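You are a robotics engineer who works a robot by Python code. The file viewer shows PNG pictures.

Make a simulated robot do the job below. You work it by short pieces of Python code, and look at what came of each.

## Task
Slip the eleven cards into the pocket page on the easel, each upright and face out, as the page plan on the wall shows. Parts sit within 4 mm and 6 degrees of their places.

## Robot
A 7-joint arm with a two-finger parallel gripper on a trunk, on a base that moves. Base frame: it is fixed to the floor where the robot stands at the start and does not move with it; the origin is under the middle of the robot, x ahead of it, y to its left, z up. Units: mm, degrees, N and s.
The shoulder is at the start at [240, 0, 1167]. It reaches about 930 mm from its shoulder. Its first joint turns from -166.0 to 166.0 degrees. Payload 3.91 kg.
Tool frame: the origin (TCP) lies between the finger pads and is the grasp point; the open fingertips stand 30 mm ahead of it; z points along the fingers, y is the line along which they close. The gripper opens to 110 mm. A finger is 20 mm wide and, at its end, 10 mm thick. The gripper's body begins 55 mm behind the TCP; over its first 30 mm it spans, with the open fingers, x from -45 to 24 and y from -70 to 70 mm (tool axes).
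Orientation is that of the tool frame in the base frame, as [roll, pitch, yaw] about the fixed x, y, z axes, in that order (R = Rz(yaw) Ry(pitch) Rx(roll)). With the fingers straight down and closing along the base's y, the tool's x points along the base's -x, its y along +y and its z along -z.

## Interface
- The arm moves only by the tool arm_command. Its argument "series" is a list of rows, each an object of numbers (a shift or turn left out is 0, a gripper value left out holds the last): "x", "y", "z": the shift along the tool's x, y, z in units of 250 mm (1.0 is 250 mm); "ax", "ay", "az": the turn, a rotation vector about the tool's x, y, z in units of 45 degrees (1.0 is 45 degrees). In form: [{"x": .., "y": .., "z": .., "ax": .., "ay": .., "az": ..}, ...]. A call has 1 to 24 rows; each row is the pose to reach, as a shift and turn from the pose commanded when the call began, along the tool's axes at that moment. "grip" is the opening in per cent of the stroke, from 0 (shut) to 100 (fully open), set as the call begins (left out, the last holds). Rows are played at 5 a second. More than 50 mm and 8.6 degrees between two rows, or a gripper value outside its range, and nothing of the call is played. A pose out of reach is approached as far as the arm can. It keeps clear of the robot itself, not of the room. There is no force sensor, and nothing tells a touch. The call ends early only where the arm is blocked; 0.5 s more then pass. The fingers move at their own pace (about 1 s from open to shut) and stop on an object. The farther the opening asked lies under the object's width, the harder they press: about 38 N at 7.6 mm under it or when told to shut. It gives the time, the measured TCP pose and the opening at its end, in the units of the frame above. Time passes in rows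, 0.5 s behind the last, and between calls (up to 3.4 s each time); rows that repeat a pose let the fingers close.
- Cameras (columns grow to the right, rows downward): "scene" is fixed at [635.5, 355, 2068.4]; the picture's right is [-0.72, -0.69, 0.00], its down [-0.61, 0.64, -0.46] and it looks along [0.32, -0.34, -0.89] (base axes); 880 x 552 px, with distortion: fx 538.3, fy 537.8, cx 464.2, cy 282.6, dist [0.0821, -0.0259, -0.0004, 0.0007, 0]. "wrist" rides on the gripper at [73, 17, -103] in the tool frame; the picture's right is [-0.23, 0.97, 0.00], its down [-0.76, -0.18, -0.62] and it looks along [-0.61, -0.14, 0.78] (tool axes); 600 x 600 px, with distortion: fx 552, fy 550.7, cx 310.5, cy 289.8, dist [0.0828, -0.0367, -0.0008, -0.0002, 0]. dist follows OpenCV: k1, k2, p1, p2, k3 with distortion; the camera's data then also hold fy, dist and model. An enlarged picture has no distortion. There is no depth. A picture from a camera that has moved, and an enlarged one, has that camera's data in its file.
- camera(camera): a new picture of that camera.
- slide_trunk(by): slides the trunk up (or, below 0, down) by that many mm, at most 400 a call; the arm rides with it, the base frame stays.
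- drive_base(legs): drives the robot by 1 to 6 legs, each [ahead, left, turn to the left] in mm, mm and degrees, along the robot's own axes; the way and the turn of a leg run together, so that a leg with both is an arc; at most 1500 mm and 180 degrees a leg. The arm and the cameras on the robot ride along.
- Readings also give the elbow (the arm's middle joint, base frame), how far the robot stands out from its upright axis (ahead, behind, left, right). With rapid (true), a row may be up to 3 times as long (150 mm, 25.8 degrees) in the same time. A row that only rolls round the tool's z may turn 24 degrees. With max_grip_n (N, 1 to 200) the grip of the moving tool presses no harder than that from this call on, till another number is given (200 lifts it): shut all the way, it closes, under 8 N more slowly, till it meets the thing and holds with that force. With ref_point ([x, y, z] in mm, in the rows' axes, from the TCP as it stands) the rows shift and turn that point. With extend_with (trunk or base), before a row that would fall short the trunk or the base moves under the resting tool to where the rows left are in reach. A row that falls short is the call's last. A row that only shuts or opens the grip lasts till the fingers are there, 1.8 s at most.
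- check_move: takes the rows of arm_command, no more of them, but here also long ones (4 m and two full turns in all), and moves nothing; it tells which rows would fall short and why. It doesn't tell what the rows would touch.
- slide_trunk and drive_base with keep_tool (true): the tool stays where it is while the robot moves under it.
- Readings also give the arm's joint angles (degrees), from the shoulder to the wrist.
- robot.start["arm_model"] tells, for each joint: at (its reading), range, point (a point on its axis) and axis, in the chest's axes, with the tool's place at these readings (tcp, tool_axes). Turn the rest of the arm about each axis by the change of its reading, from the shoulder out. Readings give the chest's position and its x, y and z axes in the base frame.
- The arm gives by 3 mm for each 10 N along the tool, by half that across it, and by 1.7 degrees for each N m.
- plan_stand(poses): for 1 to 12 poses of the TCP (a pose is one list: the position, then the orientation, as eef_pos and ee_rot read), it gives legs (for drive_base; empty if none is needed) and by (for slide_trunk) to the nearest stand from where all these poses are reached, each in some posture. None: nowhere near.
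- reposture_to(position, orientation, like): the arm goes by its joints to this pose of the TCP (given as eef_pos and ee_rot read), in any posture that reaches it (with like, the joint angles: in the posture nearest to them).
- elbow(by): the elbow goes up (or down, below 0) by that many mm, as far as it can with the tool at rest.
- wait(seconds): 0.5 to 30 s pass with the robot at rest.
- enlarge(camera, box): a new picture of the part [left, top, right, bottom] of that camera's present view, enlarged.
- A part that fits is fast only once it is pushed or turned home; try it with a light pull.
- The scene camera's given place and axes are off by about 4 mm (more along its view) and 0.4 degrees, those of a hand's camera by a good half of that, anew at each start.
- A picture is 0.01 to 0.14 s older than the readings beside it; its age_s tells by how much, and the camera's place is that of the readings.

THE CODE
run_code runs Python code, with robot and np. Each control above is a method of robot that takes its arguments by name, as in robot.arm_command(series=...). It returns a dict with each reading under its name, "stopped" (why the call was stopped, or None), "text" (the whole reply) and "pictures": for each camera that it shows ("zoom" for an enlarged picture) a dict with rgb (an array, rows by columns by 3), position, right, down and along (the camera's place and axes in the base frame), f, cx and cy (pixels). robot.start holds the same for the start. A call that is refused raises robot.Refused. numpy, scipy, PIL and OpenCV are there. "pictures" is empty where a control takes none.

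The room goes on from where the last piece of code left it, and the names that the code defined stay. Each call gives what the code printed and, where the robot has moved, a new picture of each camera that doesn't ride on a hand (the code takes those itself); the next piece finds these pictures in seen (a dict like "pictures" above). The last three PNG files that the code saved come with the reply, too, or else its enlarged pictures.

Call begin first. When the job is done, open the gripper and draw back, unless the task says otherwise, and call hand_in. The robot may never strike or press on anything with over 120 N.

Request:
begin()

```text
The code runs in /workdir/runs/start0.
clock: 0.0
eef_pos: [504.8, 321.9, 1214.0]
ee_rot: [180.0, -0.1, -180.0]
opening: 109.7
joint angles: [-104.9, 102.5, 60.2, 106.5, -112.2, -113.8, -9.7]
elbow: [179.6, 342.7, 1261.2]
trunk travel left (down, up): [-682.0, 0.0]
robot x, y, heading: [-1.6, 2.5, 0.2]
stands out: [550.0, 340.0, 413.0, 340.0]
chest position: [140.6, -1.3, 1167.4]
chest axes: [[1.0, 0.0, 0.0], [0.0, 1.0, 0.0], [0.0, 0.0, 1.0]]
at 0 s; pictures: scene
```

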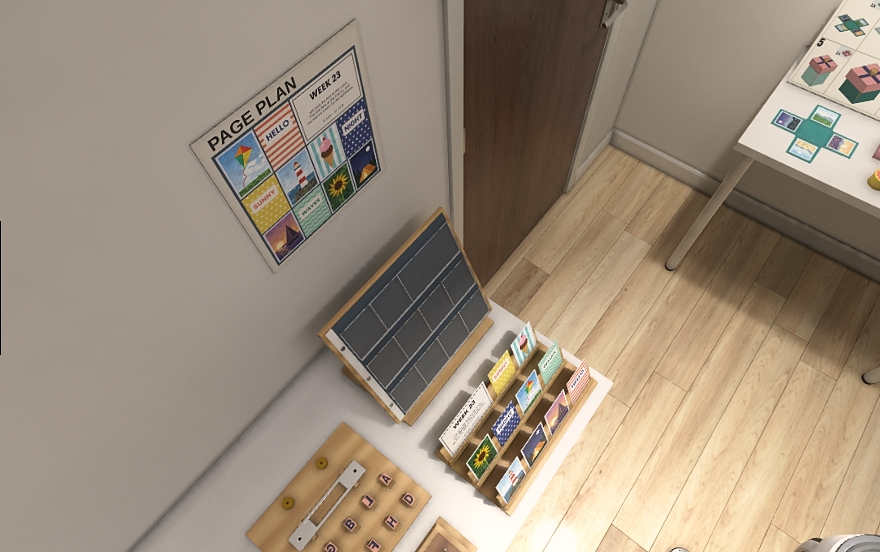

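```python
from PIL import Image
import json
s=robot.start
print({k:v for k,v in s.items() if k not in('pictures',)})
for k,p in s['pictures'].items(): print(k,{a:b for a,b in p.items() if a!='rgb'})
def save(p,n): Image.fromarray(np.asarray(p['rgb']).astype('uint8')).save(n)
r=robot.enlarge(camera='scene',box=[170,10,410,280]); save(r['pictures']['zoom'],'a.png'); print({a:b for a,b in r['pictures']['zoom'].items() if a!='rgb'}, r['pictures']['zoom']['rgb'].shape)
r=robot.enlarge(camera='scene',box=[300,195,520,435]); save(r['pictures']['zoom'],'b.png')
r=robot.enlarge(camera='scene',box=[420,310,620,525]); save(r['pictures']['zoom'],'c.png')
```

```text
{'stopped': None, 'text': 'clock: 0.0\neef_pos: [504.8, 321.9, 1214.0]\nee_rot: [180.0, -0.1, -180.0]\nopening: 109.7\njoint angles: [-104.9, 102.5, 60.2, 106.5, -112.2, -113.8, -9.7]\nelbow: [179.6, 342.7, 1261.2]\ntrunk travel left (down, up): [-682.0, 0.0]\nrobot x, y, heading: [-1.6, 2.5, 0.2]\nstands out: [550.0, 340.0, 413.0, 340.0]\nchest position: [140.6, -1.3, 1167.4]\nchest axes: [[1.0, 0.0, 0.0], [0.0, 1.0, 0.0], [0.0, 0.0, 1.0]]', 'clock': 0.0, 'eef_pos': [504.8, 321.9, 1214.0], 'ee_rot': [180.0, -0.1, -180.0], 'opening': 109.7, 'joint angles': [-104.9, 102.5, 60.2, 106.5, -112.2, -113.8, -9.7], 'elbow': [179.6, 342.7, 1261.2], 'trunk travel left (down, up)': [-682.0, 0.0], 'robot x, y, heading': [-1.6, 2.5, 0.2], 'stands out': [550.0, 340.0, 413.0, 340.0], 'chest position': [140.6, -1.3, 1167.4], 'chest axes': [[1.0, 0.0, 0.0], [0.0, 1.0, 0.0], [0.0, 0.0, 1.0]], 'arm_model': {'at': [-104.95, 102.45, 60.19, 106.54, -112.15, -113.82, -9.69], 'range': [[-164.0, 164.0], [-66.0, 124.0], [-147.0, 147.0], [2.0, 147.0], [-164.0, 164.0], [-115.0, 115.0], [-172.0, 172.0]], 'point': [[100.0, 0.0, 100.0], [100.0, 0.0,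 0.0], [72.8, 101.9, 23.3], [39.9, 343.9, 94.7], [144.0, 359.3, 153.4], [364.7, 321.8, 252.3], [364.7, 321.8, 182.3]], 'axis': [[0.0, 0.0, -1.0], [0.9662, 0.2579, 0.0], [-0.2518, 0.9435, 0.2156], [0.432, 0.3089, -0.8473], [0.9019, -0.1533, 0.4039], [-0.1677, -0.9858, 0.0001], [0.0, -0.0001, -1.0]], 'slides': [False, False, False, False, False, False, False], 'tcp': [364.8, 321.8, 47.3], 'tool_axes': [[-1.0, -0.0007, 0.0], [-0.0007, 1.0, -0.0001], [0.0, -0.0001, -1.0]]}}
scene {'position': array([ 635.5,  355. , 2068.4]), 'right': array([-0.7247, -0.6891,  0.    ]), 'down': array([-0.6106,  0.6422, -0.4633]), 'along': array([ 0.3192, -0.3358, -0.8862]), 'f': 538.3, 'cx': 464.2, 'cy': 282.6, 'fy': 537.8, 'dist': array([ 0.0821, -0.0259, -0.0004,  0.0007,  0.    ]), 'model': 'radial', 'age_s': 0.078}
wrist {'position': array([ 432.4,  338.2, 1317.3]), 'right': array([ 2.278e-01,  9.737e-01, -6.000e-04]), 'down': array([ 0.7611, -0.1776,  0.6239]), 'along': array([ 0.6073, -0.1426, -0.7815]), 'f': 552.0, 'cx': 310.5, 'cy': 289.8, 'fy': 550.7, 'dist': array([ 0.0828, -0.0367, -0.0008, -0.0002,  0.    ]), 'model': 'radial', 'age_s': 0.029}
{'position': array([ 635.5,  355. , 2068.4]), 'right': array([-0.7247, -0.6891,  0.    ]), 'down': array([-0.6106,  0.6422, -0.4633]), 'along': array([ 0.3192, -0.3358, -0.8862]), 'f': 1113.8, 'cx': 793.3, 'cy': 553.5, 'age_s': 0.078} (548, 880, 3)
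at 0 s; pictures: a.png, b.png, c.png
```

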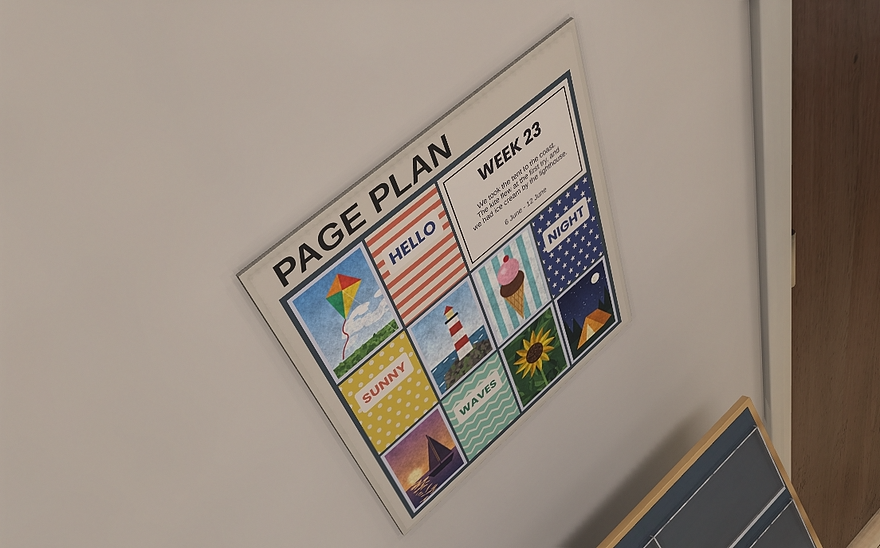

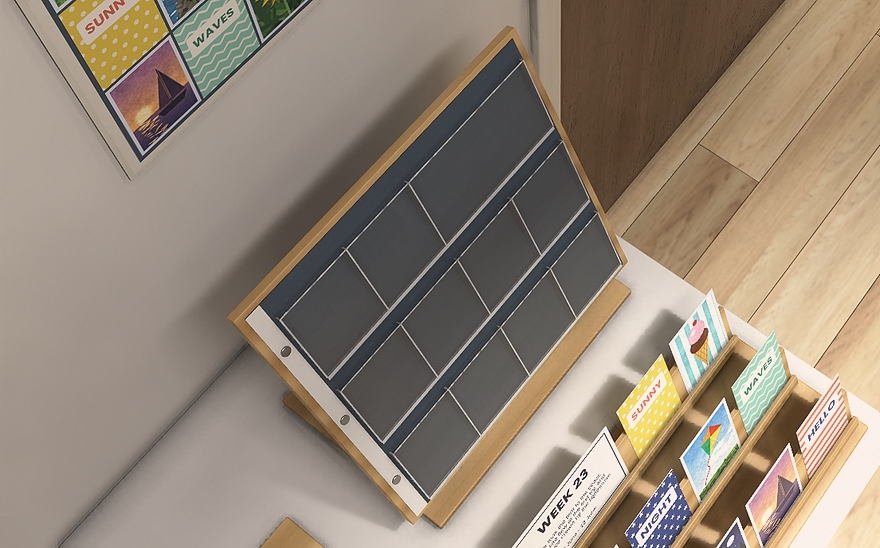

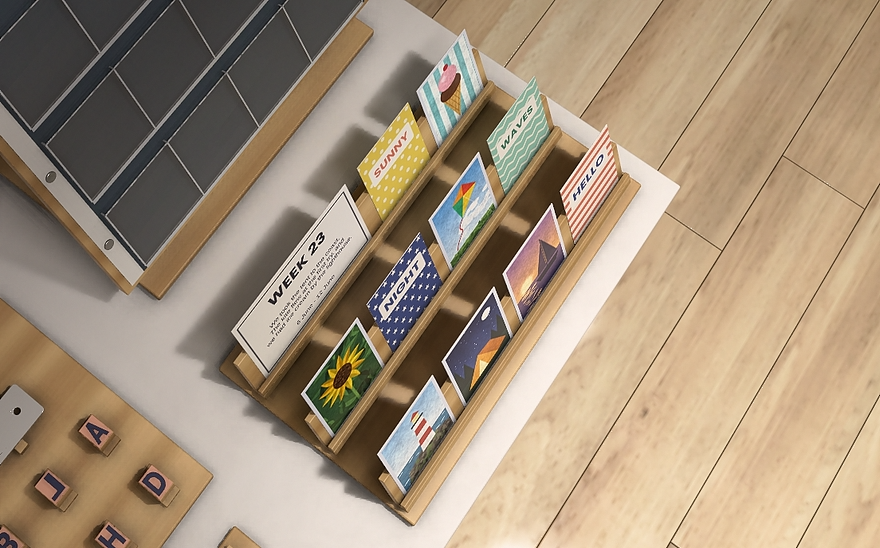

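```python
import cv2
from scipy.spatial.transform import Rotation as Rot
np.set_printoptions(precision=2,suppress=True,linewidth=150)
def ray(p,u,v):
    K=np.array([[p['f'],0,p['cx']],[0,p.get('fy',p['f']),p['cy']],[0,0,1.]])
    d=p.get('dist',None)
    x,y=cv2.undistortPoints(np.array([[[u,v]]],float),K,None if d is None else np.array(d,float))[0,0]
    r=x*np.array(p['right'])+y*np.array(p['down'])+np.array(p['along'])
    return np.array(p['position'],float),r/np.linalg.norm(r)
def proj(p,X):
    X=np.atleast_2d(np.array(X,float))
    K=np.array([[p['f'],0,p['cx']],[0,p.get('fy',p['f']),p['cy']],[0,0,1.]])
    R=np.array([p['right'],p['down'],p['along']])
    Y=(X-p['position'])@R.T
    d=p.get('dist',None)
    return cv2.projectPoints(Y,np.zeros(3),np.zeros(3),K,np.zeros(5) if d is None else np.array(d,float))[0][:,0]
def onz(p,u,v,z):
    o,d=ray(p,u,v); return o+d*(z-o[2])/d[2]
def onplane(p,u,v,P,n):
    o,d=ray(p,u,v); return o+d*((P-o)@n)/(d@n)
def tri(obs):
    A=np.zeros((3,3));b=np.zeros(3);rs=[]
    for p,u,v in obs:
        o,d=ray(p,u,v);M=np.eye(3)-np.outer(d,d);A+=M;b+=M@o;rs.append((o,M))
    X=np.linalg.solve(A,b)
    return X,[round(float(np.linalg.norm(M@(X-o))),2) for o,M in rs]
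S0=robot.start['pictures']['scene']
r=robot.camera(camera='wrist');W0=r['pictures']['wrist'];save(W0,'w.png')
print(r['text'])
for z in (700,750,800,850,900):
    print(z,[onz(S0,*uv,z) for uv in [(612,381),(510,515),(410,425),(493,322),(130,551)]])
```

```text
taken
700 [array([ 651.32, -218.74,  700.  ]), array([633.39, 203.62, 700.  ]), array([949.1 , 222.33, 700.  ]), array([ 986.11, -129.26,  700.  ]), array([1202.1 ,  830.58,  700.  ])]
750 [array([ 650.74, -197.77,  750.  ]), array([633.47, 209.15, 750.  ]), array([937.64, 227.18, 750.  ]), array([ 973.3 , -111.57,  750.  ]), array([1181.4,  813.2,  750. ])]
800 [array([ 650.16, -176.81,  800.  ]), array([633.55, 214.69, 800.  ]), array([926.18, 232.03, 800.  ]), array([960.49, -93.87, 800.  ]), array([1160.7 ,  795.82,  800.  ])]
850 [array([ 649.58, -155.85,  850.  ]), array([633.62, 220.22, 850.  ]), array([914.72, 236.87, 850.  ]), array([947.68, -76.18, 850.  ]), array([1139.99,  778.45,  850.  ])]
900 [array([ 649.  , -134.88,  900.  ]), array([633.7 , 225.75, 900.  ]), array([903.26, 241.72, 900.  ]), array([934.87, -58.48, 900.  ]), array([1119.29,  761.07,  900.  ])]
at 0 s; pictures: w.png
```

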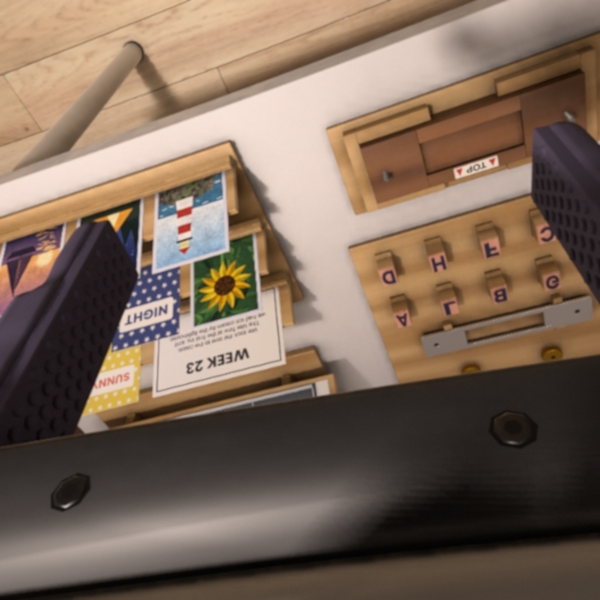

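```python
def zoom(cam,box,n=None):
    p=robot.enlarge(camera=cam,box=[int(b) for b in box])['pictures']['zoom']
    if n: save(p,n)
    return p
Zc=zoom('scene',[420,310,620,525]); Zb=zoom('scene',[300,195,520,435])
for nm,a,b in [('LH TL',(378,455),(229,248)),('LH TR',(432,375),(153,271)),('SF TL',(302,394),(260,314)),('W TL',(231,332),(286,363)),('W TR',(345,184),(153,398)),('rack corner',(411,526),(232,141))]:
    print(nm,tri([(Zc,*a),(W0,*b)]))
zoom('scene',[310,300,410,380],'a.png');zoom('scene',[400,200,500,300],'b.png');zoom('scene',[440,430,540,520],'c.png')
```

```text
LH TL (array([685.71, 207.02, 911.61]), [2.32, 2.32])
LH TR (array([694.37, 132.25, 912.15]), [2.49, 2.49])
SF TL (array([759.39, 215.07, 920.25]), [2.96, 2.96])
W TL (array([835.37, 219.69, 914.41]), [2.21, 2.21])
W TR (array([851.1 ,  66.27, 918.15]), [1.86, 1.86])
rack corner (array([632.8 , 215.93, 807.14]), [2.8, 2.8])
at 0 s; pictures: a.png, b.png, c.png
```

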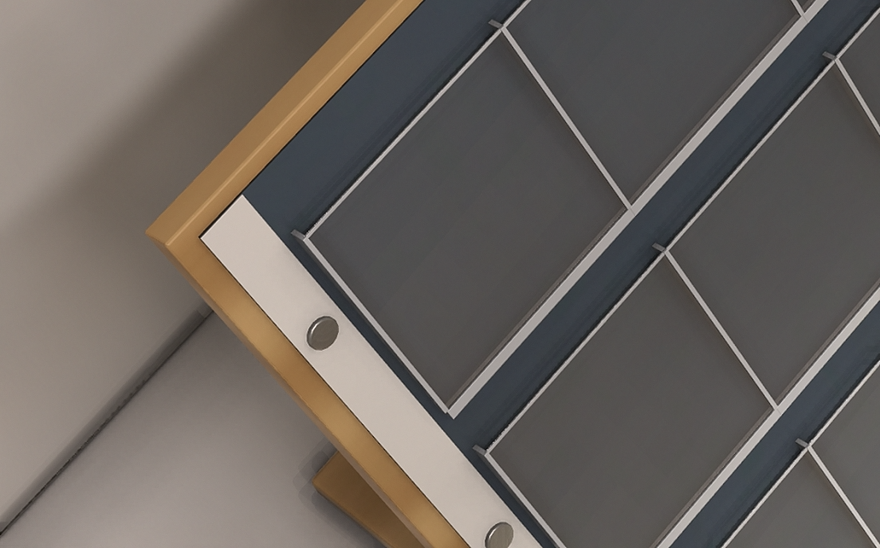

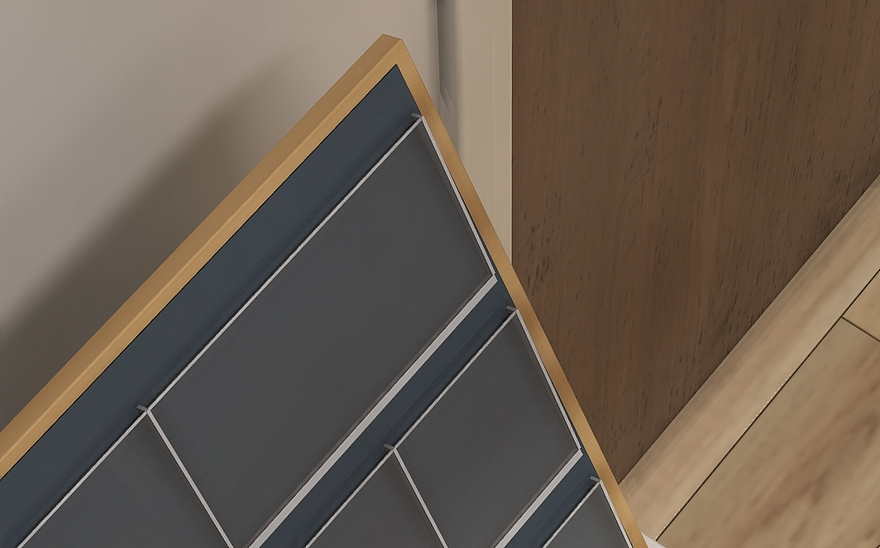

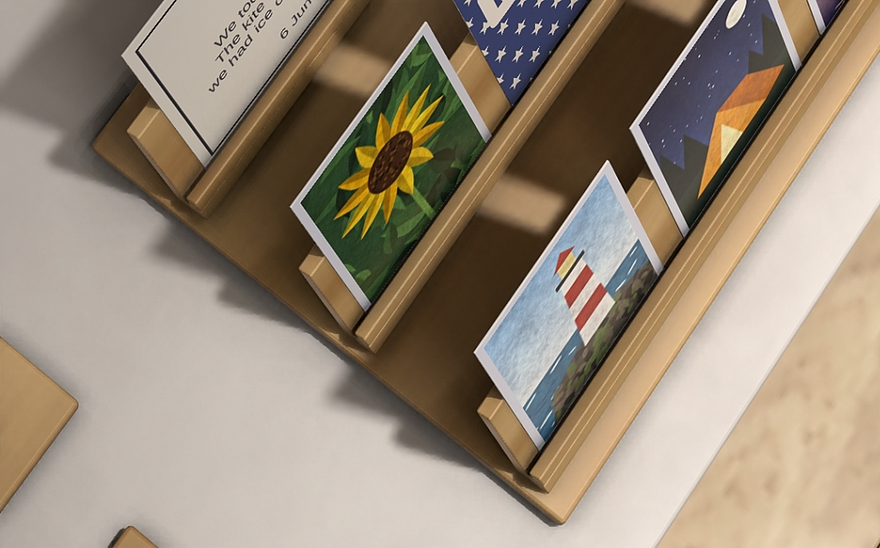

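```python
ST=dict(robot.start)
def Rm(rpy): return Rot.from_euler('xyz',rpy,degrees=True).as_matrix()
def rpy(R): return Rot.from_matrix(R).as_euler('xyz',degrees=True)
def pose(): return np.array(ST['eef_pos'],float),Rm(ST['ee_rot'])
def upd(r):
    for k,v in r.items():
        if k!='pictures': ST[k]=v
    if r.get('stopped'): print('STOPPED',r['stopped'])
    return r
def rowof(p0,R0,p,R):
    d=R0.T@(p-p0)/250; a=Rot.from_matrix(R0.T@R).as_rotvec(degrees=True)/45
    return dict(x=float(d[0]),y=float(d[1]),z=float(d[2]),ax=float(a[0]),ay=float(a[1]),az=float(a[2]))
def interp(p0,R0,p1,R1,step=40,astep=7):
    rv=Rot.from_matrix(R0.T@R1).as_rotvec()
    n=max(1,int(np.ceil(max(np.linalg.norm(p1-p0)/step,np.degrees(np.linalg.norm(rv))/astep))))
    return [(p0+(p1-p0)*i/n,R0@Rot.from_rotvec(rv*i/n).as_matrix()) for i in range(1,n+1)]
def play(path,grip=None,**kw):
    p0,R0=pose()
    out=None
    for i in range(0,len(path),24):
        ch=path[i:i+24]
        a=dict(series=[rowof(p0,R0,p,R) for p,R in ch],**kw)
        if grip is not None:a['grip']=grip
        out=upd(robot.arm_command(**a))
        if out.get('stopped'): break
        p0,R0=ch[-1]
    return out
def err(p,R):
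    p0,R0=pose(); return p-p0,Rot.from_matrix(R@R0.T).as_rotvec(degrees=True)
def move(p,R=None,step=40,astep=7,grip=None,**kw):
    p0,R0=pose(); p=np.array(p,float)
    if R is None:R=R0
    r=play(interp(p0,R0,p,R,step,astep),grip,**kw)
    return r
def check(wps):
    p0,R0=pose()
    return robot.check_move(series=[rowof(p0,R0,np.array(p,float),R) for p,R in wps])['text']
def show():
    print({k:ST[k] for k in ['clock','eef_pos','ee_rot','opening','joint angles','elbow','trunk travel left (down, up)','robot x, y, heading']})
def cam(n=None):
    p=robot.camera(camera='wrist')['pictures']['wrist']; p=dict(p); p['tcp']=pose()
    if n: save(p,n)
    return p
def Rzy(z,y):
    z=np.array(z,float);z/=np.linalg.norm(z);y=np.array(y,float);y-=z*(y@z);y/=np.linalg.norm(y)
    return np.array([np.cross(y,z),y,z]).T
def sd(a):return np.sin(np.radians(a))
def cd(a):return np.cos(np.radians(a))
R1=Rzy([sd(35),0,-cd(35)],[0,1,0])
print(check([([680,100,1120],R1)]))
r=move([680,100,1120],R1); print(r['text']); print(list(r['pictures']))
W1=cam('w.png')
```

```text
every row is in reach
clock: 2.2
eef_pos: [679.5, 102.2, 1119.9]
ee_rot: [-179.6, 35.0, -179.7]
opening: 109.7
joint angles: [-86.1, 101.9, 73.3, 131.7, -83.3, -71.0, -51.9]
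elbow: [297.2, 349.2, 1250.5]
joints allow a turn about the tool's z of: [220.0, -120.0]
trunk travel left (down, up): [-682.0, 0.0]
robot x, y, heading: [-1.6, 2.5, 0.2]
stands out: [704.0, 340.0, 420.0, 340.0]
chest position: [139.6, -0.9, 1165.2]
chest axes: [[1.0, 0.0, 0.0002], [0.0, 1.0, 0.0], [-0.0002, 0.0, 1.0]]
[]
at 2 s; pictures: scene, w.png
```

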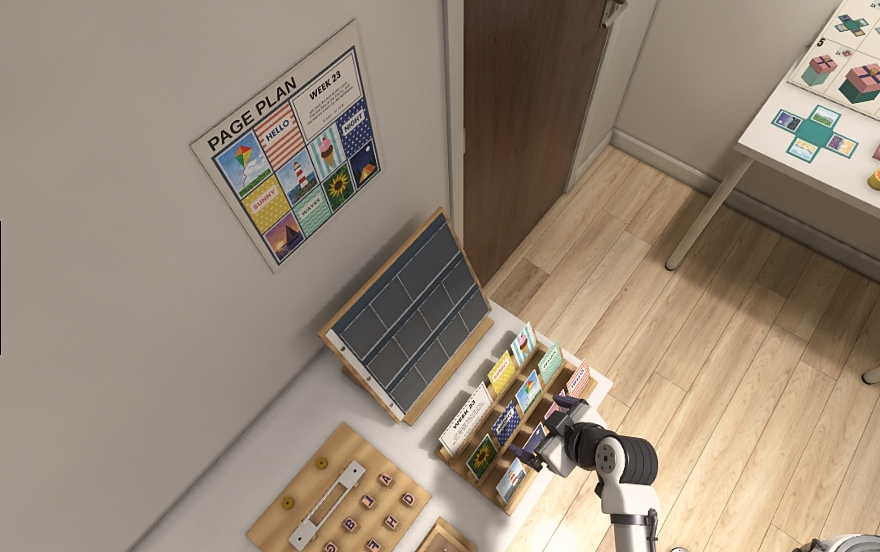

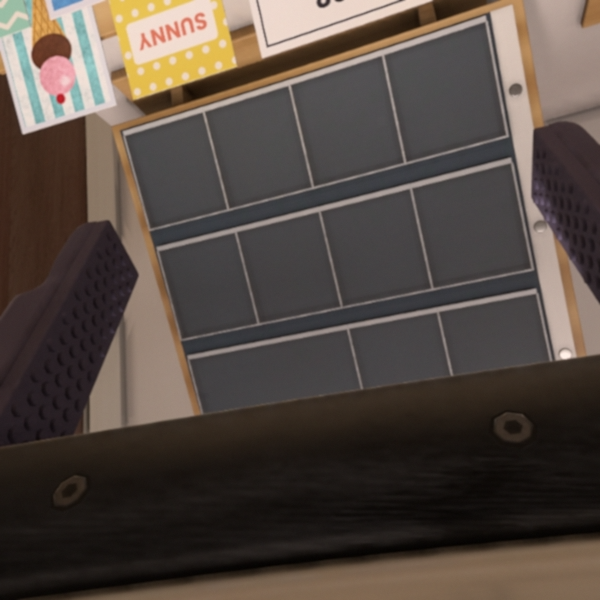

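```python
a3=[(394,457),(449,388),(501,327),(551,268),(597,212)];b3=[(508,138),(405,163),(314,187),(227,209),(150,231)]
a2=[(343,391),(402,324),(458,260),(512,200),(563,141)];b2=[(531,271),(431,289),(342,306),(259,323),(183,339)]
P=[]
for a,b in zip(a3+a2,b3+b2):
    X,e=tri([(Zb,*a),(W1,*b)]);P.append(X);print(X,e)
P=np.array(P);c=P.mean(0);n=np.linalg.svd(P-c)[2][2];n*=-np.sign(n[0]);print(c,n,np.degrees(np.arcsin(n[2])),np.degrees(np.arctan2(-n[1],-n[0])))
for uv in [(282,320),(347,250),(410,183),(523,62),(229,319),(513,27),(415,522),(627,262)]:print(uv,onplane(Zb,*uv,c,n))
print(robot.start['arm_model'])
zoom('scene',[490,380,650,480],'a.png')
```

```text
[971.08 229.44 939.89] [1.38, 1.38]
[982.69 148.31 936.77] [0.02, 0.02]
[990.68  69.52 937.12] [0.22, 0.22]
[999.06 -11.34 936.85] [1.35, 1.35]
[1007.36  -88.83  939.54] [1.73, 1.73]
[1016.81  231.97 1037.63] [0.29, 0.29]
[1026.18  153.02 1035.77] [0.69, 0.69]
[1035.29   74.4  1034.98] [0.47, 0.47]
[1042.77   -4.47 1035.53] [0.9, 0.9]
[1052.07  -83.35 1036.14] [0.21, 0.21]
[1012.4    71.87  987.02] [-0.9  -0.1   0.42] 24.519856752037132 6.406126951187315
(282, 320) [1061.65  237.77 1134.9 ]
(347, 250) [1070.41  159.41 1134.82]
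(410, 183) [1079.08   79.37 1134.13]
(523, 62) [1096.3   -76.95 1133.41]
(229, 319) [1075.15  270.38 1172.3 ]
(513, 27) [1112.28  -81.94 1166.99]
(415, 522) [932.8  251.44 857.54]
(627, 262) [970.89 -98.01 855.03]
{'at': [-104.95, 102.45, 60.19, 106.54, -112.15, -113.82, -9.69], 'range': [[-164.0, 164.0], [-66.0, 124.0], [-147.0, 147.0], [2.0, 147.0], [-164.0, 164.0], [-115.0, 115.0], [-172.0, 172.0]], 'point': [[100.0, 0.0, 100.0], [100.0, 0.0, 0.0], [72.8, 101.9, 23.3], [39.9, 343.9, 94.7], [144.0, 359.3, 153.4], [364.7, 321.8, 252.3], [364.7, 321.8, 182.3]], 'axis': [[0.0, 0.0, -1.0], [0.9662, 0.2579, 0.0], [-0.2518, 0.9435, 0.2156], [0.432, 0.3089, -0.8473], [0.9019, -0.1533, 0.4039], [-0.1677, -0.9858, 0.0001], [0.0, -0.0001, -1.0]], 'slides': [False, False, False, False, False, False, False], 'tcp': [364.8, 321.8, 47.3], 'tool_axes': [[-1.0, -0.0007, 0.0], [-0.0007, 1.0, -0.0001], [0.0, -0.0001, -1.0]]}
at 2 s; pictures: a.png
```

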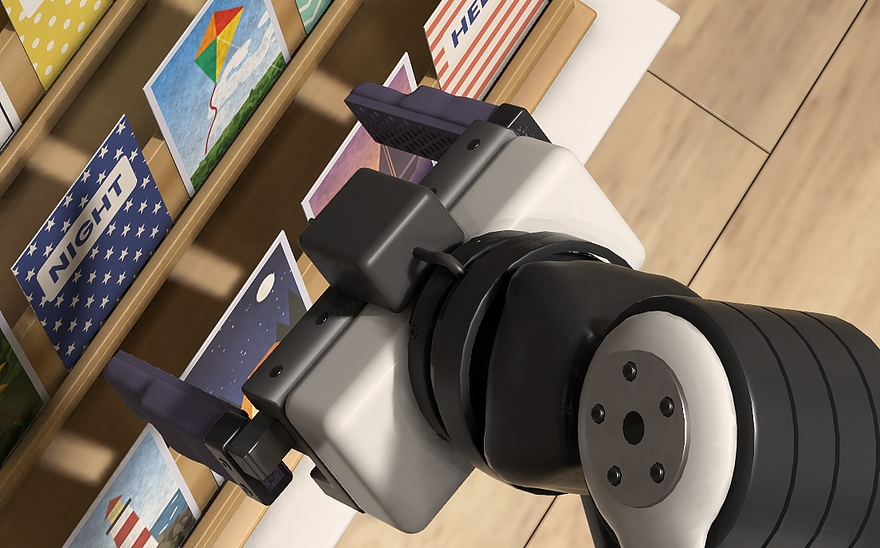

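```python
def frame(yaw,lean):
    u=np.array([sd(yaw),-cd(yaw),0]);v=np.array([sd(lean)*cd(yaw),sd(lean)*sd(yaw),cd(lean)]);return u,v,np.cross(u,v)
U,V,N=frame(6.2,24.8);O=np.array([1035.3,74.4,1035.5]);print(U,V,N)
p0,R0=W1['tcp'];Cc=R0.T@np.array([W1['right'],W1['down'],W1['along']]).T;Ct=R0.T@(W1['position']-p0);print(Cc,Ct)
def pg(a,b,c): return O+a*U+b*V+c*N
VIEWS=[W1]
Rv=Rzy([0,0,-1],-U)
pv=pg(0,60,110);print(pv)
print(check([([800,90,1150],R1),(pv,Rv)]))
move([800,90,1150],R1);move(pv,Rv);show()
W2=cam('w.png');VIEWS.append(W2)
print(proj(W2,[pg(0,0,0),pg(0,-108,0),pg(80,0,0)]))
```

```text
[ 0.11 -0.99  0.  ] [0.42 0.05 0.91] [-0.9  -0.1   0.42]
[[-0.23 -0.76 -0.61]
 [ 0.97 -0.18 -0.14]
 [-0.   -0.62  0.78]] [  74.73   16.51 -102.98]
[ 961.05   66.33 1136.11]
would fall short: row 2 (row 2: the arm is stretched; short by 14.0 mm and 3.0 degrees; no clear posture reaches the last pose from here; it does with the base 100.0 mm ahead and 0.0 to the left; it does with the tool turned by [3.0, -30.0, 0.0] degrees about the base axes; with extend_with the robot looks for a place from which the rows are in reach)
{'clock': 5.5, 'eef_pos': [948.5, 69.4, 1139.1], 'ee_rot': [-179.9, 2.9, -174.6], 'opening': 109.7, 'joint angles': [-11.8, 104.3, 91.8, 12.0, -94.7, -100.8, -5.9], 'elbow': [588.5, 36.4, 1256.2], 'trunk travel left (down, up)': [-682.0, 0.0], 'robot x, y, heading': [-1.6, 2.6, 0.2]}
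[[343.17 272.26]
 [317.54  96.31]
 [184.36 302.82]]
at 6 s; pictures: scene, w.png
```

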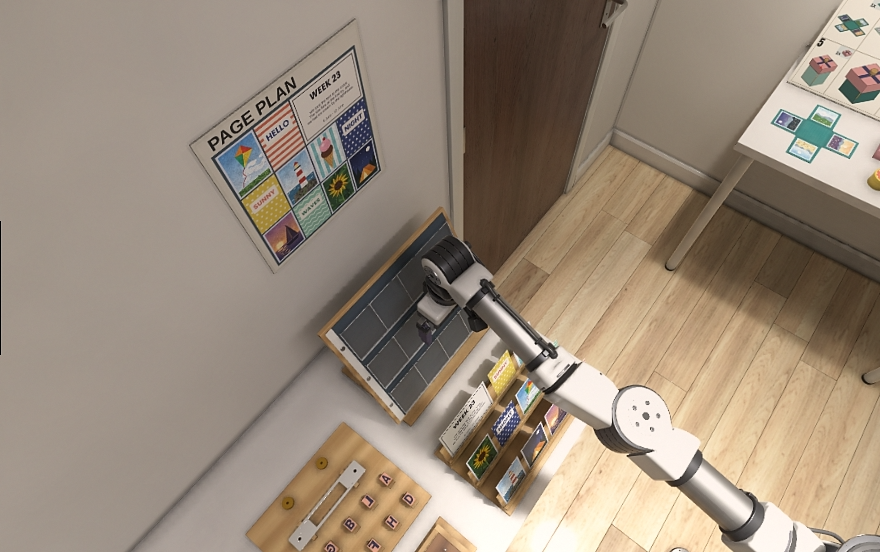

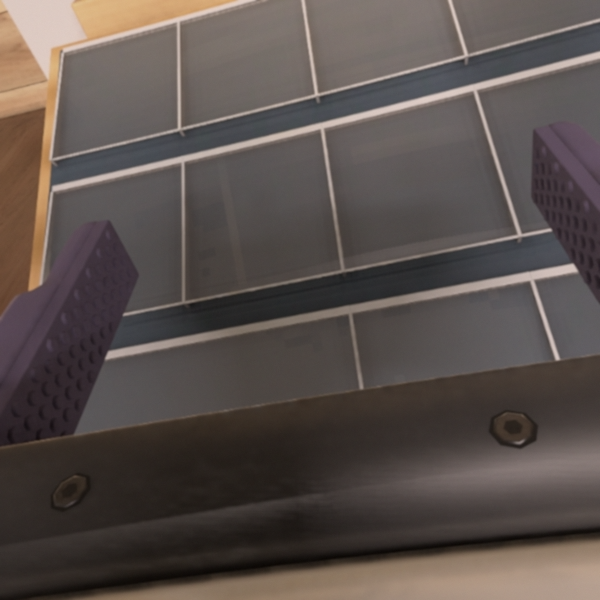

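```python
r=robot.camera(camera='wrist');print({k:v for k,v in r.items() if k!='pictures'})
upd(robot.wait(seconds=0.5));show()
W2=cam();p0,R0=pose();print(R0.T@(W2['position']-p0))
zoom('wrist',[290,220,390,320],'a.png');zoom('wrist',[30,110,130,210],'b.png');z=zoom('wrist',[470,190,570,290],'c.png');print(z['rgb'].shape,z['f'])
```

```text
{'stopped': None, 'text': 'taken', 'taken': ''}
{'clock': 6.0, 'eef_pos': [949.8, 69.6, 1139.2], 'ee_rot': [-179.9, 3.1, -174.6], 'opening': 109.7, 'joint angles': [-11.7, 104.4, 91.8, 11.9, -94.7, -100.6, -5.9], 'elbow': [588.8, 34.6, 1257.3], 'trunk travel left (down, up)': [-682.0, 0.0], 'robot x, y, heading': [-1.6, 2.5, 0.2]}
[  73.88   15.35 -102.07]
(600, 600, 3) 3330.6
at 6 s; pictures: scene, a.png, b.png, c.png
```

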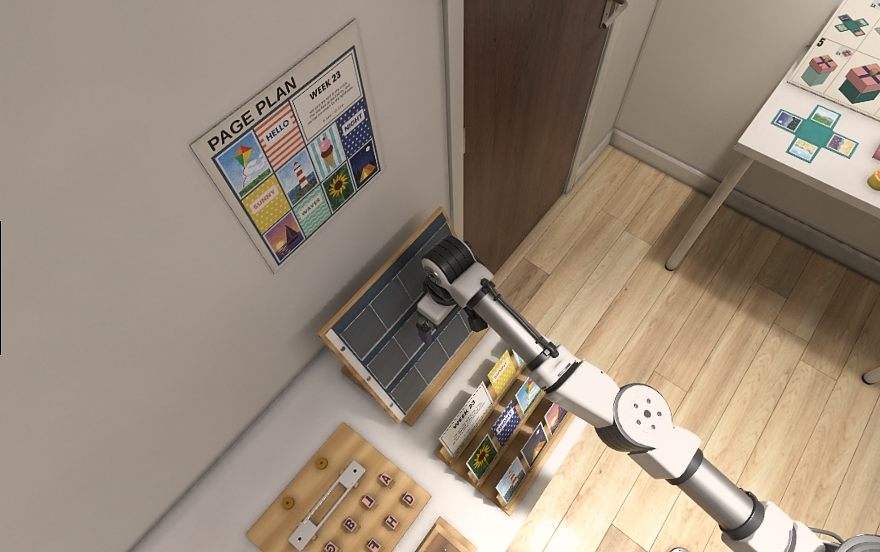

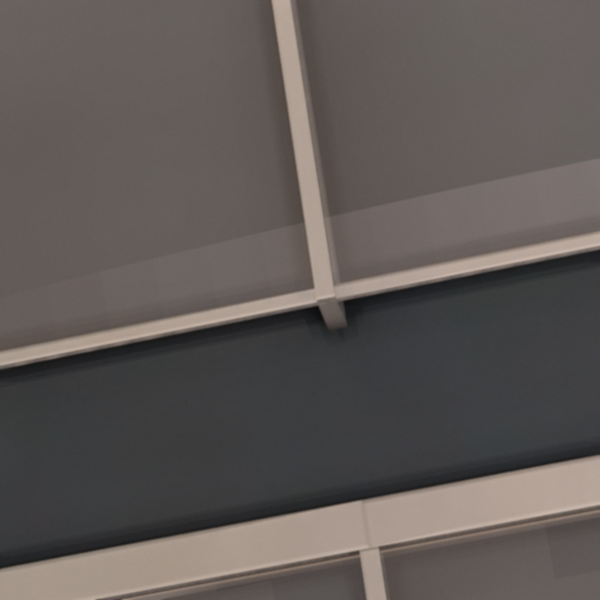

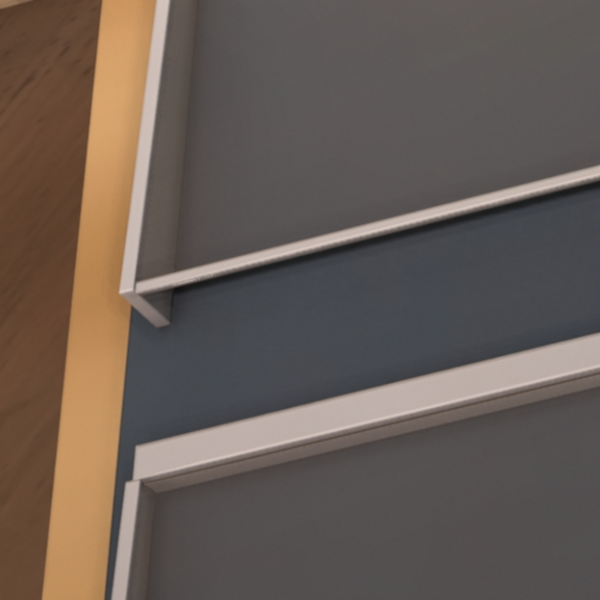

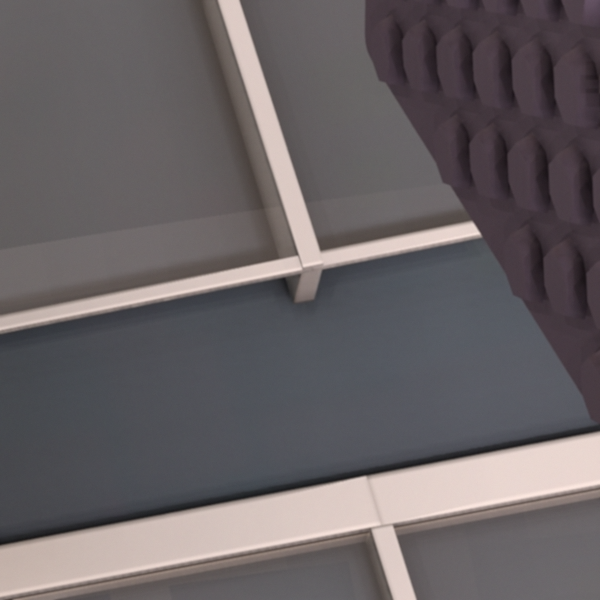

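```python
def go(p,R=None,**kw):
    p=np.array(p,float)
    if R is None:R=pose()[1]
    t=check([(p,R)])
    if 'every row is in reach' not in t: raise RuntimeError(t)
    return move(p,R,**kw)
go([780,80,1180],Rzy([0.5,0.05,-0.866],-U));show()
AM=robot.start['arm_model']
def fk(q):
    R=np.eye(3);t=np.zeros(3);pts=[]
    for i in range(7):
        a=np.array(AM['axis'][i]);a=a/np.linalg.norm(a);p=np.array(AM['point'][i])
        pts.append(R@p+t)
        Ri=Rot.from_rotvec(a*np.radians(q[i]-AM['at'][i])).as_matrix()
        t=R@(p-Ri@p)+t;R=R@Ri
    return R@np.array(AM['tcp'])+t,R@np.array(AM['tool_axes']).T,np.array(pts)
p,R,pts=fk(ST['joint angles']);print(np.array(ST['chest axes']).T@p+ST['chest position'],rpy(R))
from scipy.optimize import least_squares
rng=np.array(AM['range'])
def ik(p,R,chest,q0):
    mid=rng.mean(1);hw=(rng[:,1]-rng[:,0])/2
    def f(q):
        a,b,_=fk(q);return np.r_[a+chest-p,Rot.from_matrix(b@R.T).as_rotvec(degrees=True)*5,0.01*(q-q0),0.5*((q-mid)/hw)**6]
    s=least_squares(f,np.clip(q0,rng[:,0]+1,rng[:,1]-1),bounds=(rng[:,0],rng[:,1]));return s.x,np.linalg.norm(s.fun[:6]),fk(s.x)[2][3]+chest
Hf=np.array([cd(6.2),sd(6.2),0]);Z=np.array([0,0,1.])
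def Rdown(a): return Rzy(Hf*cd(a)-Z*sd(a),U)
print(Rdown(45))
q0=np.array(ST['joint angles']);q0[6]+=180 if q0[6]<0 else -180
for dx in (60,110,160):
  print('dx',dx)
  for nm,p in [('rackFL',[670,170,930]),('rackFR',[700,-110,930]),('p1L',pg(-120,200,10)),('p3R',pg(120,-50,10)),('p2R',pg(120,100,10))]:
    print(nm,*ik(np.array(p),Rdown(45),np.array([140+dx,0,1167]),q0))
```

```text
{'clock': 8.1, 'eef_pos': [778.6, 74.4, 1178.8], 'ee_rot': [-179.7, 30.0, -173.6], 'opening': 109.7, 'joint angles': [-66.0, 107.0, 73.4, 108.2, -88.0, -81.0, -52.6], 'elbow': [409.3, 299.2, 1282.4], 'trunk travel left (down, up)': [-682.0, 0.0], 'robot x, y, heading': [-1.5, 2.5, 0.2]}
[ 778.08   74.98 1178.7 ] [-179.71   30.02 -173.73]
[[ 0.7   0.11  0.7 ]
 [ 0.08 -0.99  0.08]
 [ 0.71  0.   -0.71]]
dx 60
rackFL [-108.04   81.97  107.01  144.14  -35.54  -56.8   123.97] 0.005574134337920379 [ 222.11  348.02 1106.48]
rackFR [-45.82  84.36 106.99 142.25 -29.51 -95.93  75.73] 0.00501638732683869 [ 573.18  232.66 1121.32]
p1L [-34.04 103.67  78.96  35.39 -82.18 -62.98 170.63] 0.014558460045062067 [ 607.94  166.21 1258.61]
p3R [-36.13  89.29  93.28  84.97 -49.22 -63.56 113.91] 0.0017346288164442481 [ 611.5   183.77 1160.48]
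p2R [-27.26  99.87  87.6   63.77 -65.28 -64.46 130.87] 0.00262942763210339 [ 631.23  130.97 1230.11]
dx 110
rackFL [-108.11  103.68  116.86  147.    -25.86  -39.71  103.28] 18.764588079128842 [ 270.02  345.84 1236.63]
rackFR [ -45.98   74.39  107.13  147.    -23.81 -106.95   79.21] 12.571700728299508 [ 613.23  223.9  1060.12]
p1L [-47.46 103.32  77.86  58.95 -80.03 -64.7  158.87] 0.004768693453390744 [ 611.12  233.54 1257.11]
p3R [-41.66  89.11  93.21  97.21 -46.54 -68.19 108.56] 0.0018477310254754963 [ 642.31  212.94 1159.42]
p2R [-34.77 100.41  86.18  79.24 -63.02 -68.35 123.09] 0.0014398230827709722 [ 660.59  172.76 1234.33]
dx 160
rackFL [-109.11  116.88  127.21  147.     -4.13  -25.19   81.14] 46.96712045515779 [ 318.25  321.72 1310.72]
rackFR [ -37.02   74.84  109.8   147.    -26.04 -115.     69.77] 46.08868181781694 [ 694.92  180.82 1061.3 ]
p1L [-56.88 103.04  75.89  74.35 -78.96 -66.41 152.06] 0.0025536431263408176 [ 619.25  273.41 1256.59]
p3R [-46.43  88.98  93.35 108.17 -44.57 -72.56 103.88] 0.002061305809261944 [ 673.6   236.47 1158.52]
p2R [-40.89 100.8   84.57  92.03 -61.77 -72.01 116.92] 0.0010985549345037468 [ 689.87  204.5  1237.72]
at 8 s; pictures: scene
```

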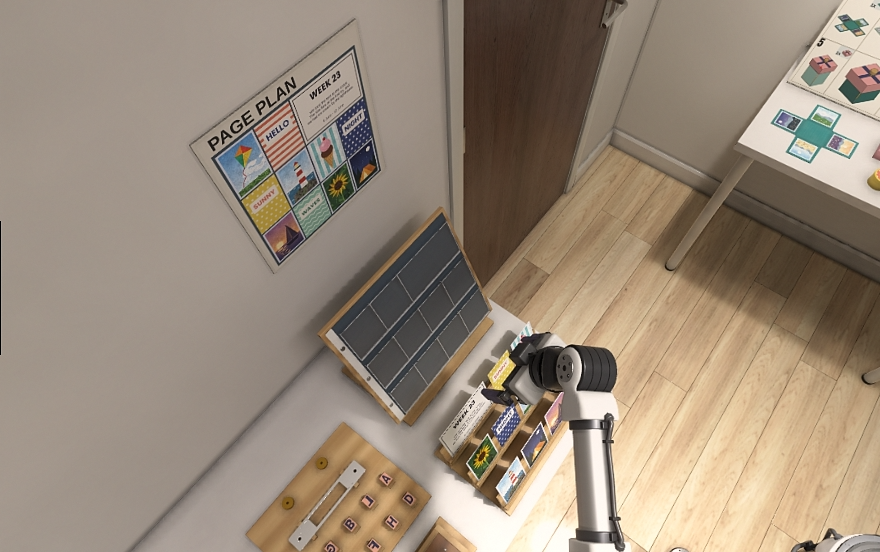

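```python
upd(robot.drive_base(legs=[[50,0,0]]));show()
def rollz(R,a): return R@Rot.from_euler('z',a,degrees=True).as_matrix()
def settle(): return upd(robot.wait(seconds=0.5))
def bigview(n=None):
    p=cam(n); p['q']=ST['joint angles'];p['st']=dict(ST); return p
Ra=Rzy(Hf*cd(45)-Z*sd(45),-U)
go([830,80,1130],Ra);settle();Wa=bigview('a.png');print(ST['text'])
go([830,80,1130],rollz(Ra,90));settle();Wb=bigview('b.png');show()
go([830,80,1130],rollz(Ra,180));settle();Wc=bigview('c.png');show()
for W in (Wa,Wb,Wc):
    p0,R0=W['tcp'];print(R0.T@(W['position']-p0),Rot.from_matrix((R0.T@np.array([W['right'],W['down'],W['along']]).T)@Cc.T).as_rotvec(degrees=True))
```

```text
{'clock': 9.3, 'eef_pos': [827.0, 75.8, 1179.0], 'ee_rot': [-179.7, 30.0, -173.7], 'opening': 109.7, 'joint angles': [-65.9, 107.1, 73.3, 108.0, -88.1, -81.1, -52.5], 'elbow': [455.2, 297.3, 1284.1], 'trunk travel left (down, up)': [-683.0, -1.0], 'robot x, y, heading': [50.5, -0.7, 0.0]}
clock: 10.9
eef_pos: [829.1, 78.5, 1131.5]
ee_rot: [179.7, 45.0, -174.0]
opening: 109.7
joint angles: [-71.1, 102.0, 79.3, 120.8, -66.2, -70.0, -63.7]
elbow: [433.4, 322.4, 1248.9]
trunk travel left (down, up): [-683.0, -1.0]
robot x, y, heading: [50.7, -0.7, 0.0]
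stands out: [816.0, 340.0, 392.0, 340.0]
chest position: [187.4, -0.3, 1167.4]
chest axes: [[1.0, 0.0001, 0.0], [-0.0001, 1.0, 0.0], [0.0, 0.0, 1.0]]
{'clock': 14.5, 'eef_pos': [828.7, 79.5, 1129.8], 'ee_rot': [135.4, 0.3, 96.3], 'opening': 109.7, 'joint angles': [-72.5, 109.0, 83.3, 120.6, -69.7, -62.7, 23.8], 'elbow': [425.1, 313.7, 1289.1], 'trunk travel left (down, up)': [-683.0, -1.0], 'robot x, y, heading': [50.7, -0.7, 0.0]}
{'clock': 18.1, 'eef_pos': [831.1, 82.3, 1130.4], 'ee_rot': [-179.9, -45.5, 6.1], 'opening': 109.7, 'joint angles': [-72.5, 108.3, 82.9, 120.7, -68.5, -63.2, 113.8], 'elbow': [422.6, 313.7, 1283.5], 'trunk travel left (down, up)': [-683.0, -1.0], 'robot x, y, heading': [50.7, -0.7, 0.0]}
[  75.52   15.67 -102.31] [ 0.02  0.1  -0.09]
[  74.04   16.62 -101.57] [0.07 0.07 0.04]
[  71.5    18.02 -103.33] [ 0.16  0.02 -0.01]
at 18 s; pictures: scene, a.png, b.png, c.png
```

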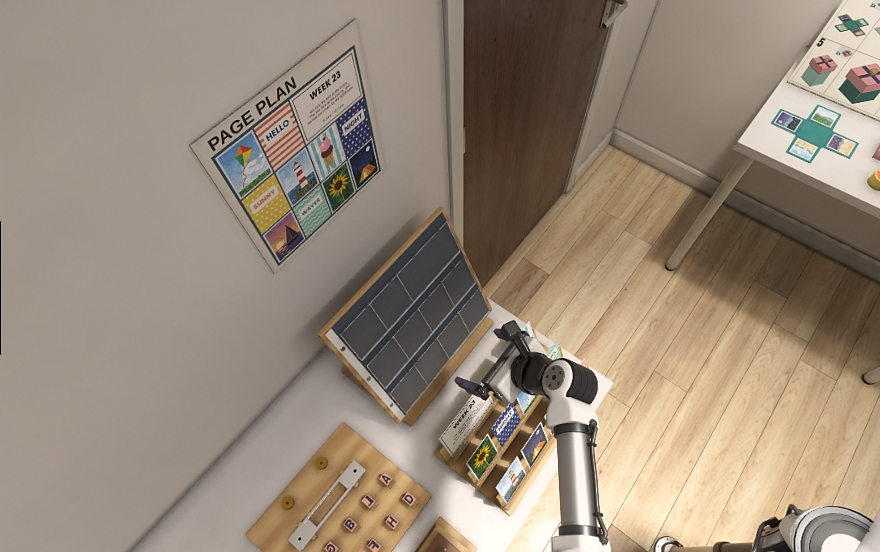

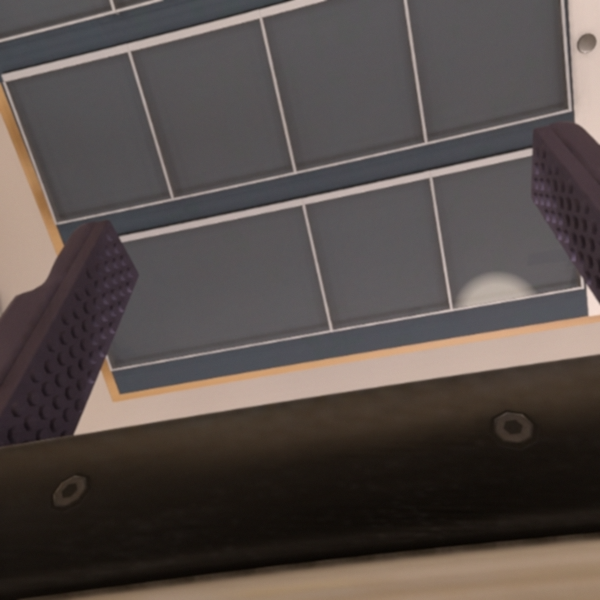

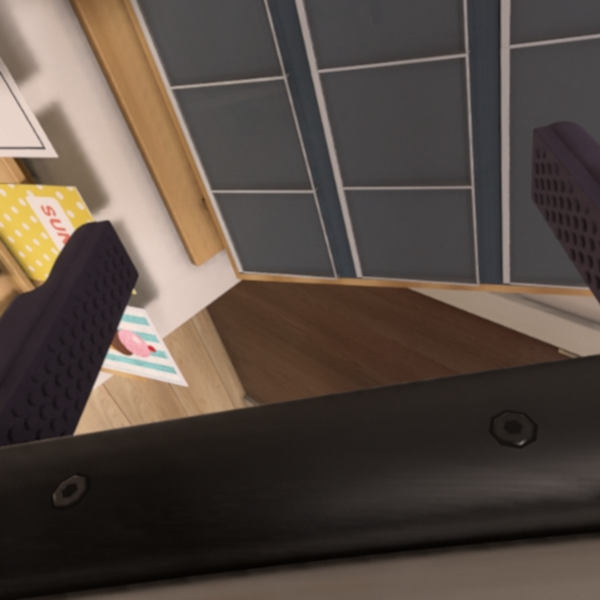

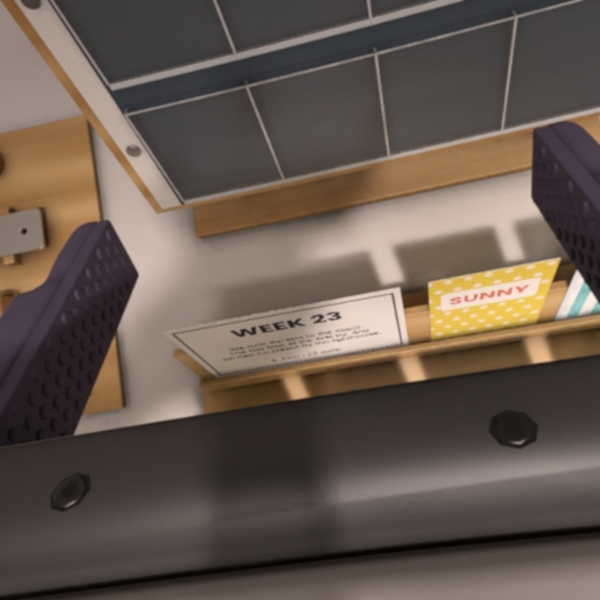

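```python
import time
CMD=[*pose()]
LOG=[]
def play(path,grip=None,**kw):
    out=None
    for i in range(0,len(path),24):
        ch=path[i:i+24]
        a=dict(series=[rowof(CMD[0],CMD[1],p,R) for p,R in ch],**kw)
        if grip is not None:a['grip']=grip
        out=upd(robot.arm_command(**a))
        CMD[0],CMD[1]=np.array(ch[-1][0],float),ch[-1][1]
        e,a_=err(*CMD)
        if out.get('stopped') or np.linalg.norm(e)>7 or np.linalg.norm(a_)>2:
            raise RuntimeError('off target %s %s %s'%(e,a_,out['text']))
    return out
def move(p,R=None,step=40,astep=7,grip=None,**kw):
    p=np.array(p,float)
    if R is None:R=CMD[1]
    return play(interp(CMD[0],CMD[1],p,R,step,astep),grip,**kw)
def check(wps):
    return robot.check_move(series=[rowof(CMD[0],CMD[1],np.array(p,float),R) for p,R in wps])['text']
def go(p,R=None,**kw):
    p=np.array(p,float)
    if R is None:R=CMD[1]
    t=check([(p,R)])
    if 'every row is in reach' not in t: raise RuntimeError(t)
    return move(p,R,**kw)
def hires(k=2,vmax=450,box=None):
    # mosaic of enlarged (undistorted) pictures -> one pinhole picture
    base=cam(); F=552.*k; cx,cy=310.5*k,289.8*k
    img=np.zeros((600*k,600*k,3),np.uint8); t=600//k
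    l,tp,rr,bb=box if box else (0,0,600,vmax)
    st=int(t*0.94)
    xs=sorted(set([min(x,max(l,rr-t)) for x in range(l,rr,st)]));ys=sorted(set([min(y,max(tp,bb-t)) for y in range(tp,bb,st)]))
    for y in ys:
        for x in xs:
            z=zoom('wrist',[x,y,x+t,y+t]); s=F/z['f']
            M=np.array([[s,0,cx-s*z['cx']],[0,s,cy-s*z['cy']]])
            w=cv2.warpAffine(np.asarray(z['rgb']).astype(np.uint8),M,(600*k,600*k),flags=cv2.INTER_CUBIC,borderMode=cv2.BORDER_REPLICATE)
            m=cv2.warpAffine(np.full(z['rgb'].shape[:2],255,np.uint8),M,(600*k,600*k),flags=cv2.INTER_LINEAR)==255
            img[m]=w[m]
    return dict(rgb=img,f=F,cx=cx,cy=cy,position=base['position'],right=base['right'],down=base['down'],along=base['along'],tcp=pose(),cmd=(CMD[0].copy(),CMD[1].copy()),q=ST['joint angles'],raw=base,k=k)
t0=time.time()
CAL=[]
go(pg(0,40,110),Rdown(25));settle();H=hires();CAL.append(H);save(H,'a.png');show();print(time.time()-t0,CMD[0])
```

```text
{'clock': 19.9, 'eef_pos': [949.8, 62.5, 1115.7], 'ee_rot': [179.9, -65.0, 6.3], 'opening': 109.7, 'joint angles': [-59.1, 98.9, 91.1, 107.7, -36.0, -56.3, 103.0], 'elbow': [497.2, 287.7, 1220.4], 'trunk travel left (down, up)': [-683.0, -1.0], 'robot x, y, heading': [50.7, -0.7, 0.0]}
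17.838857650756836 [ 952.71   65.43 1117.95]
at 20 s; pictures: scene, a.png
```

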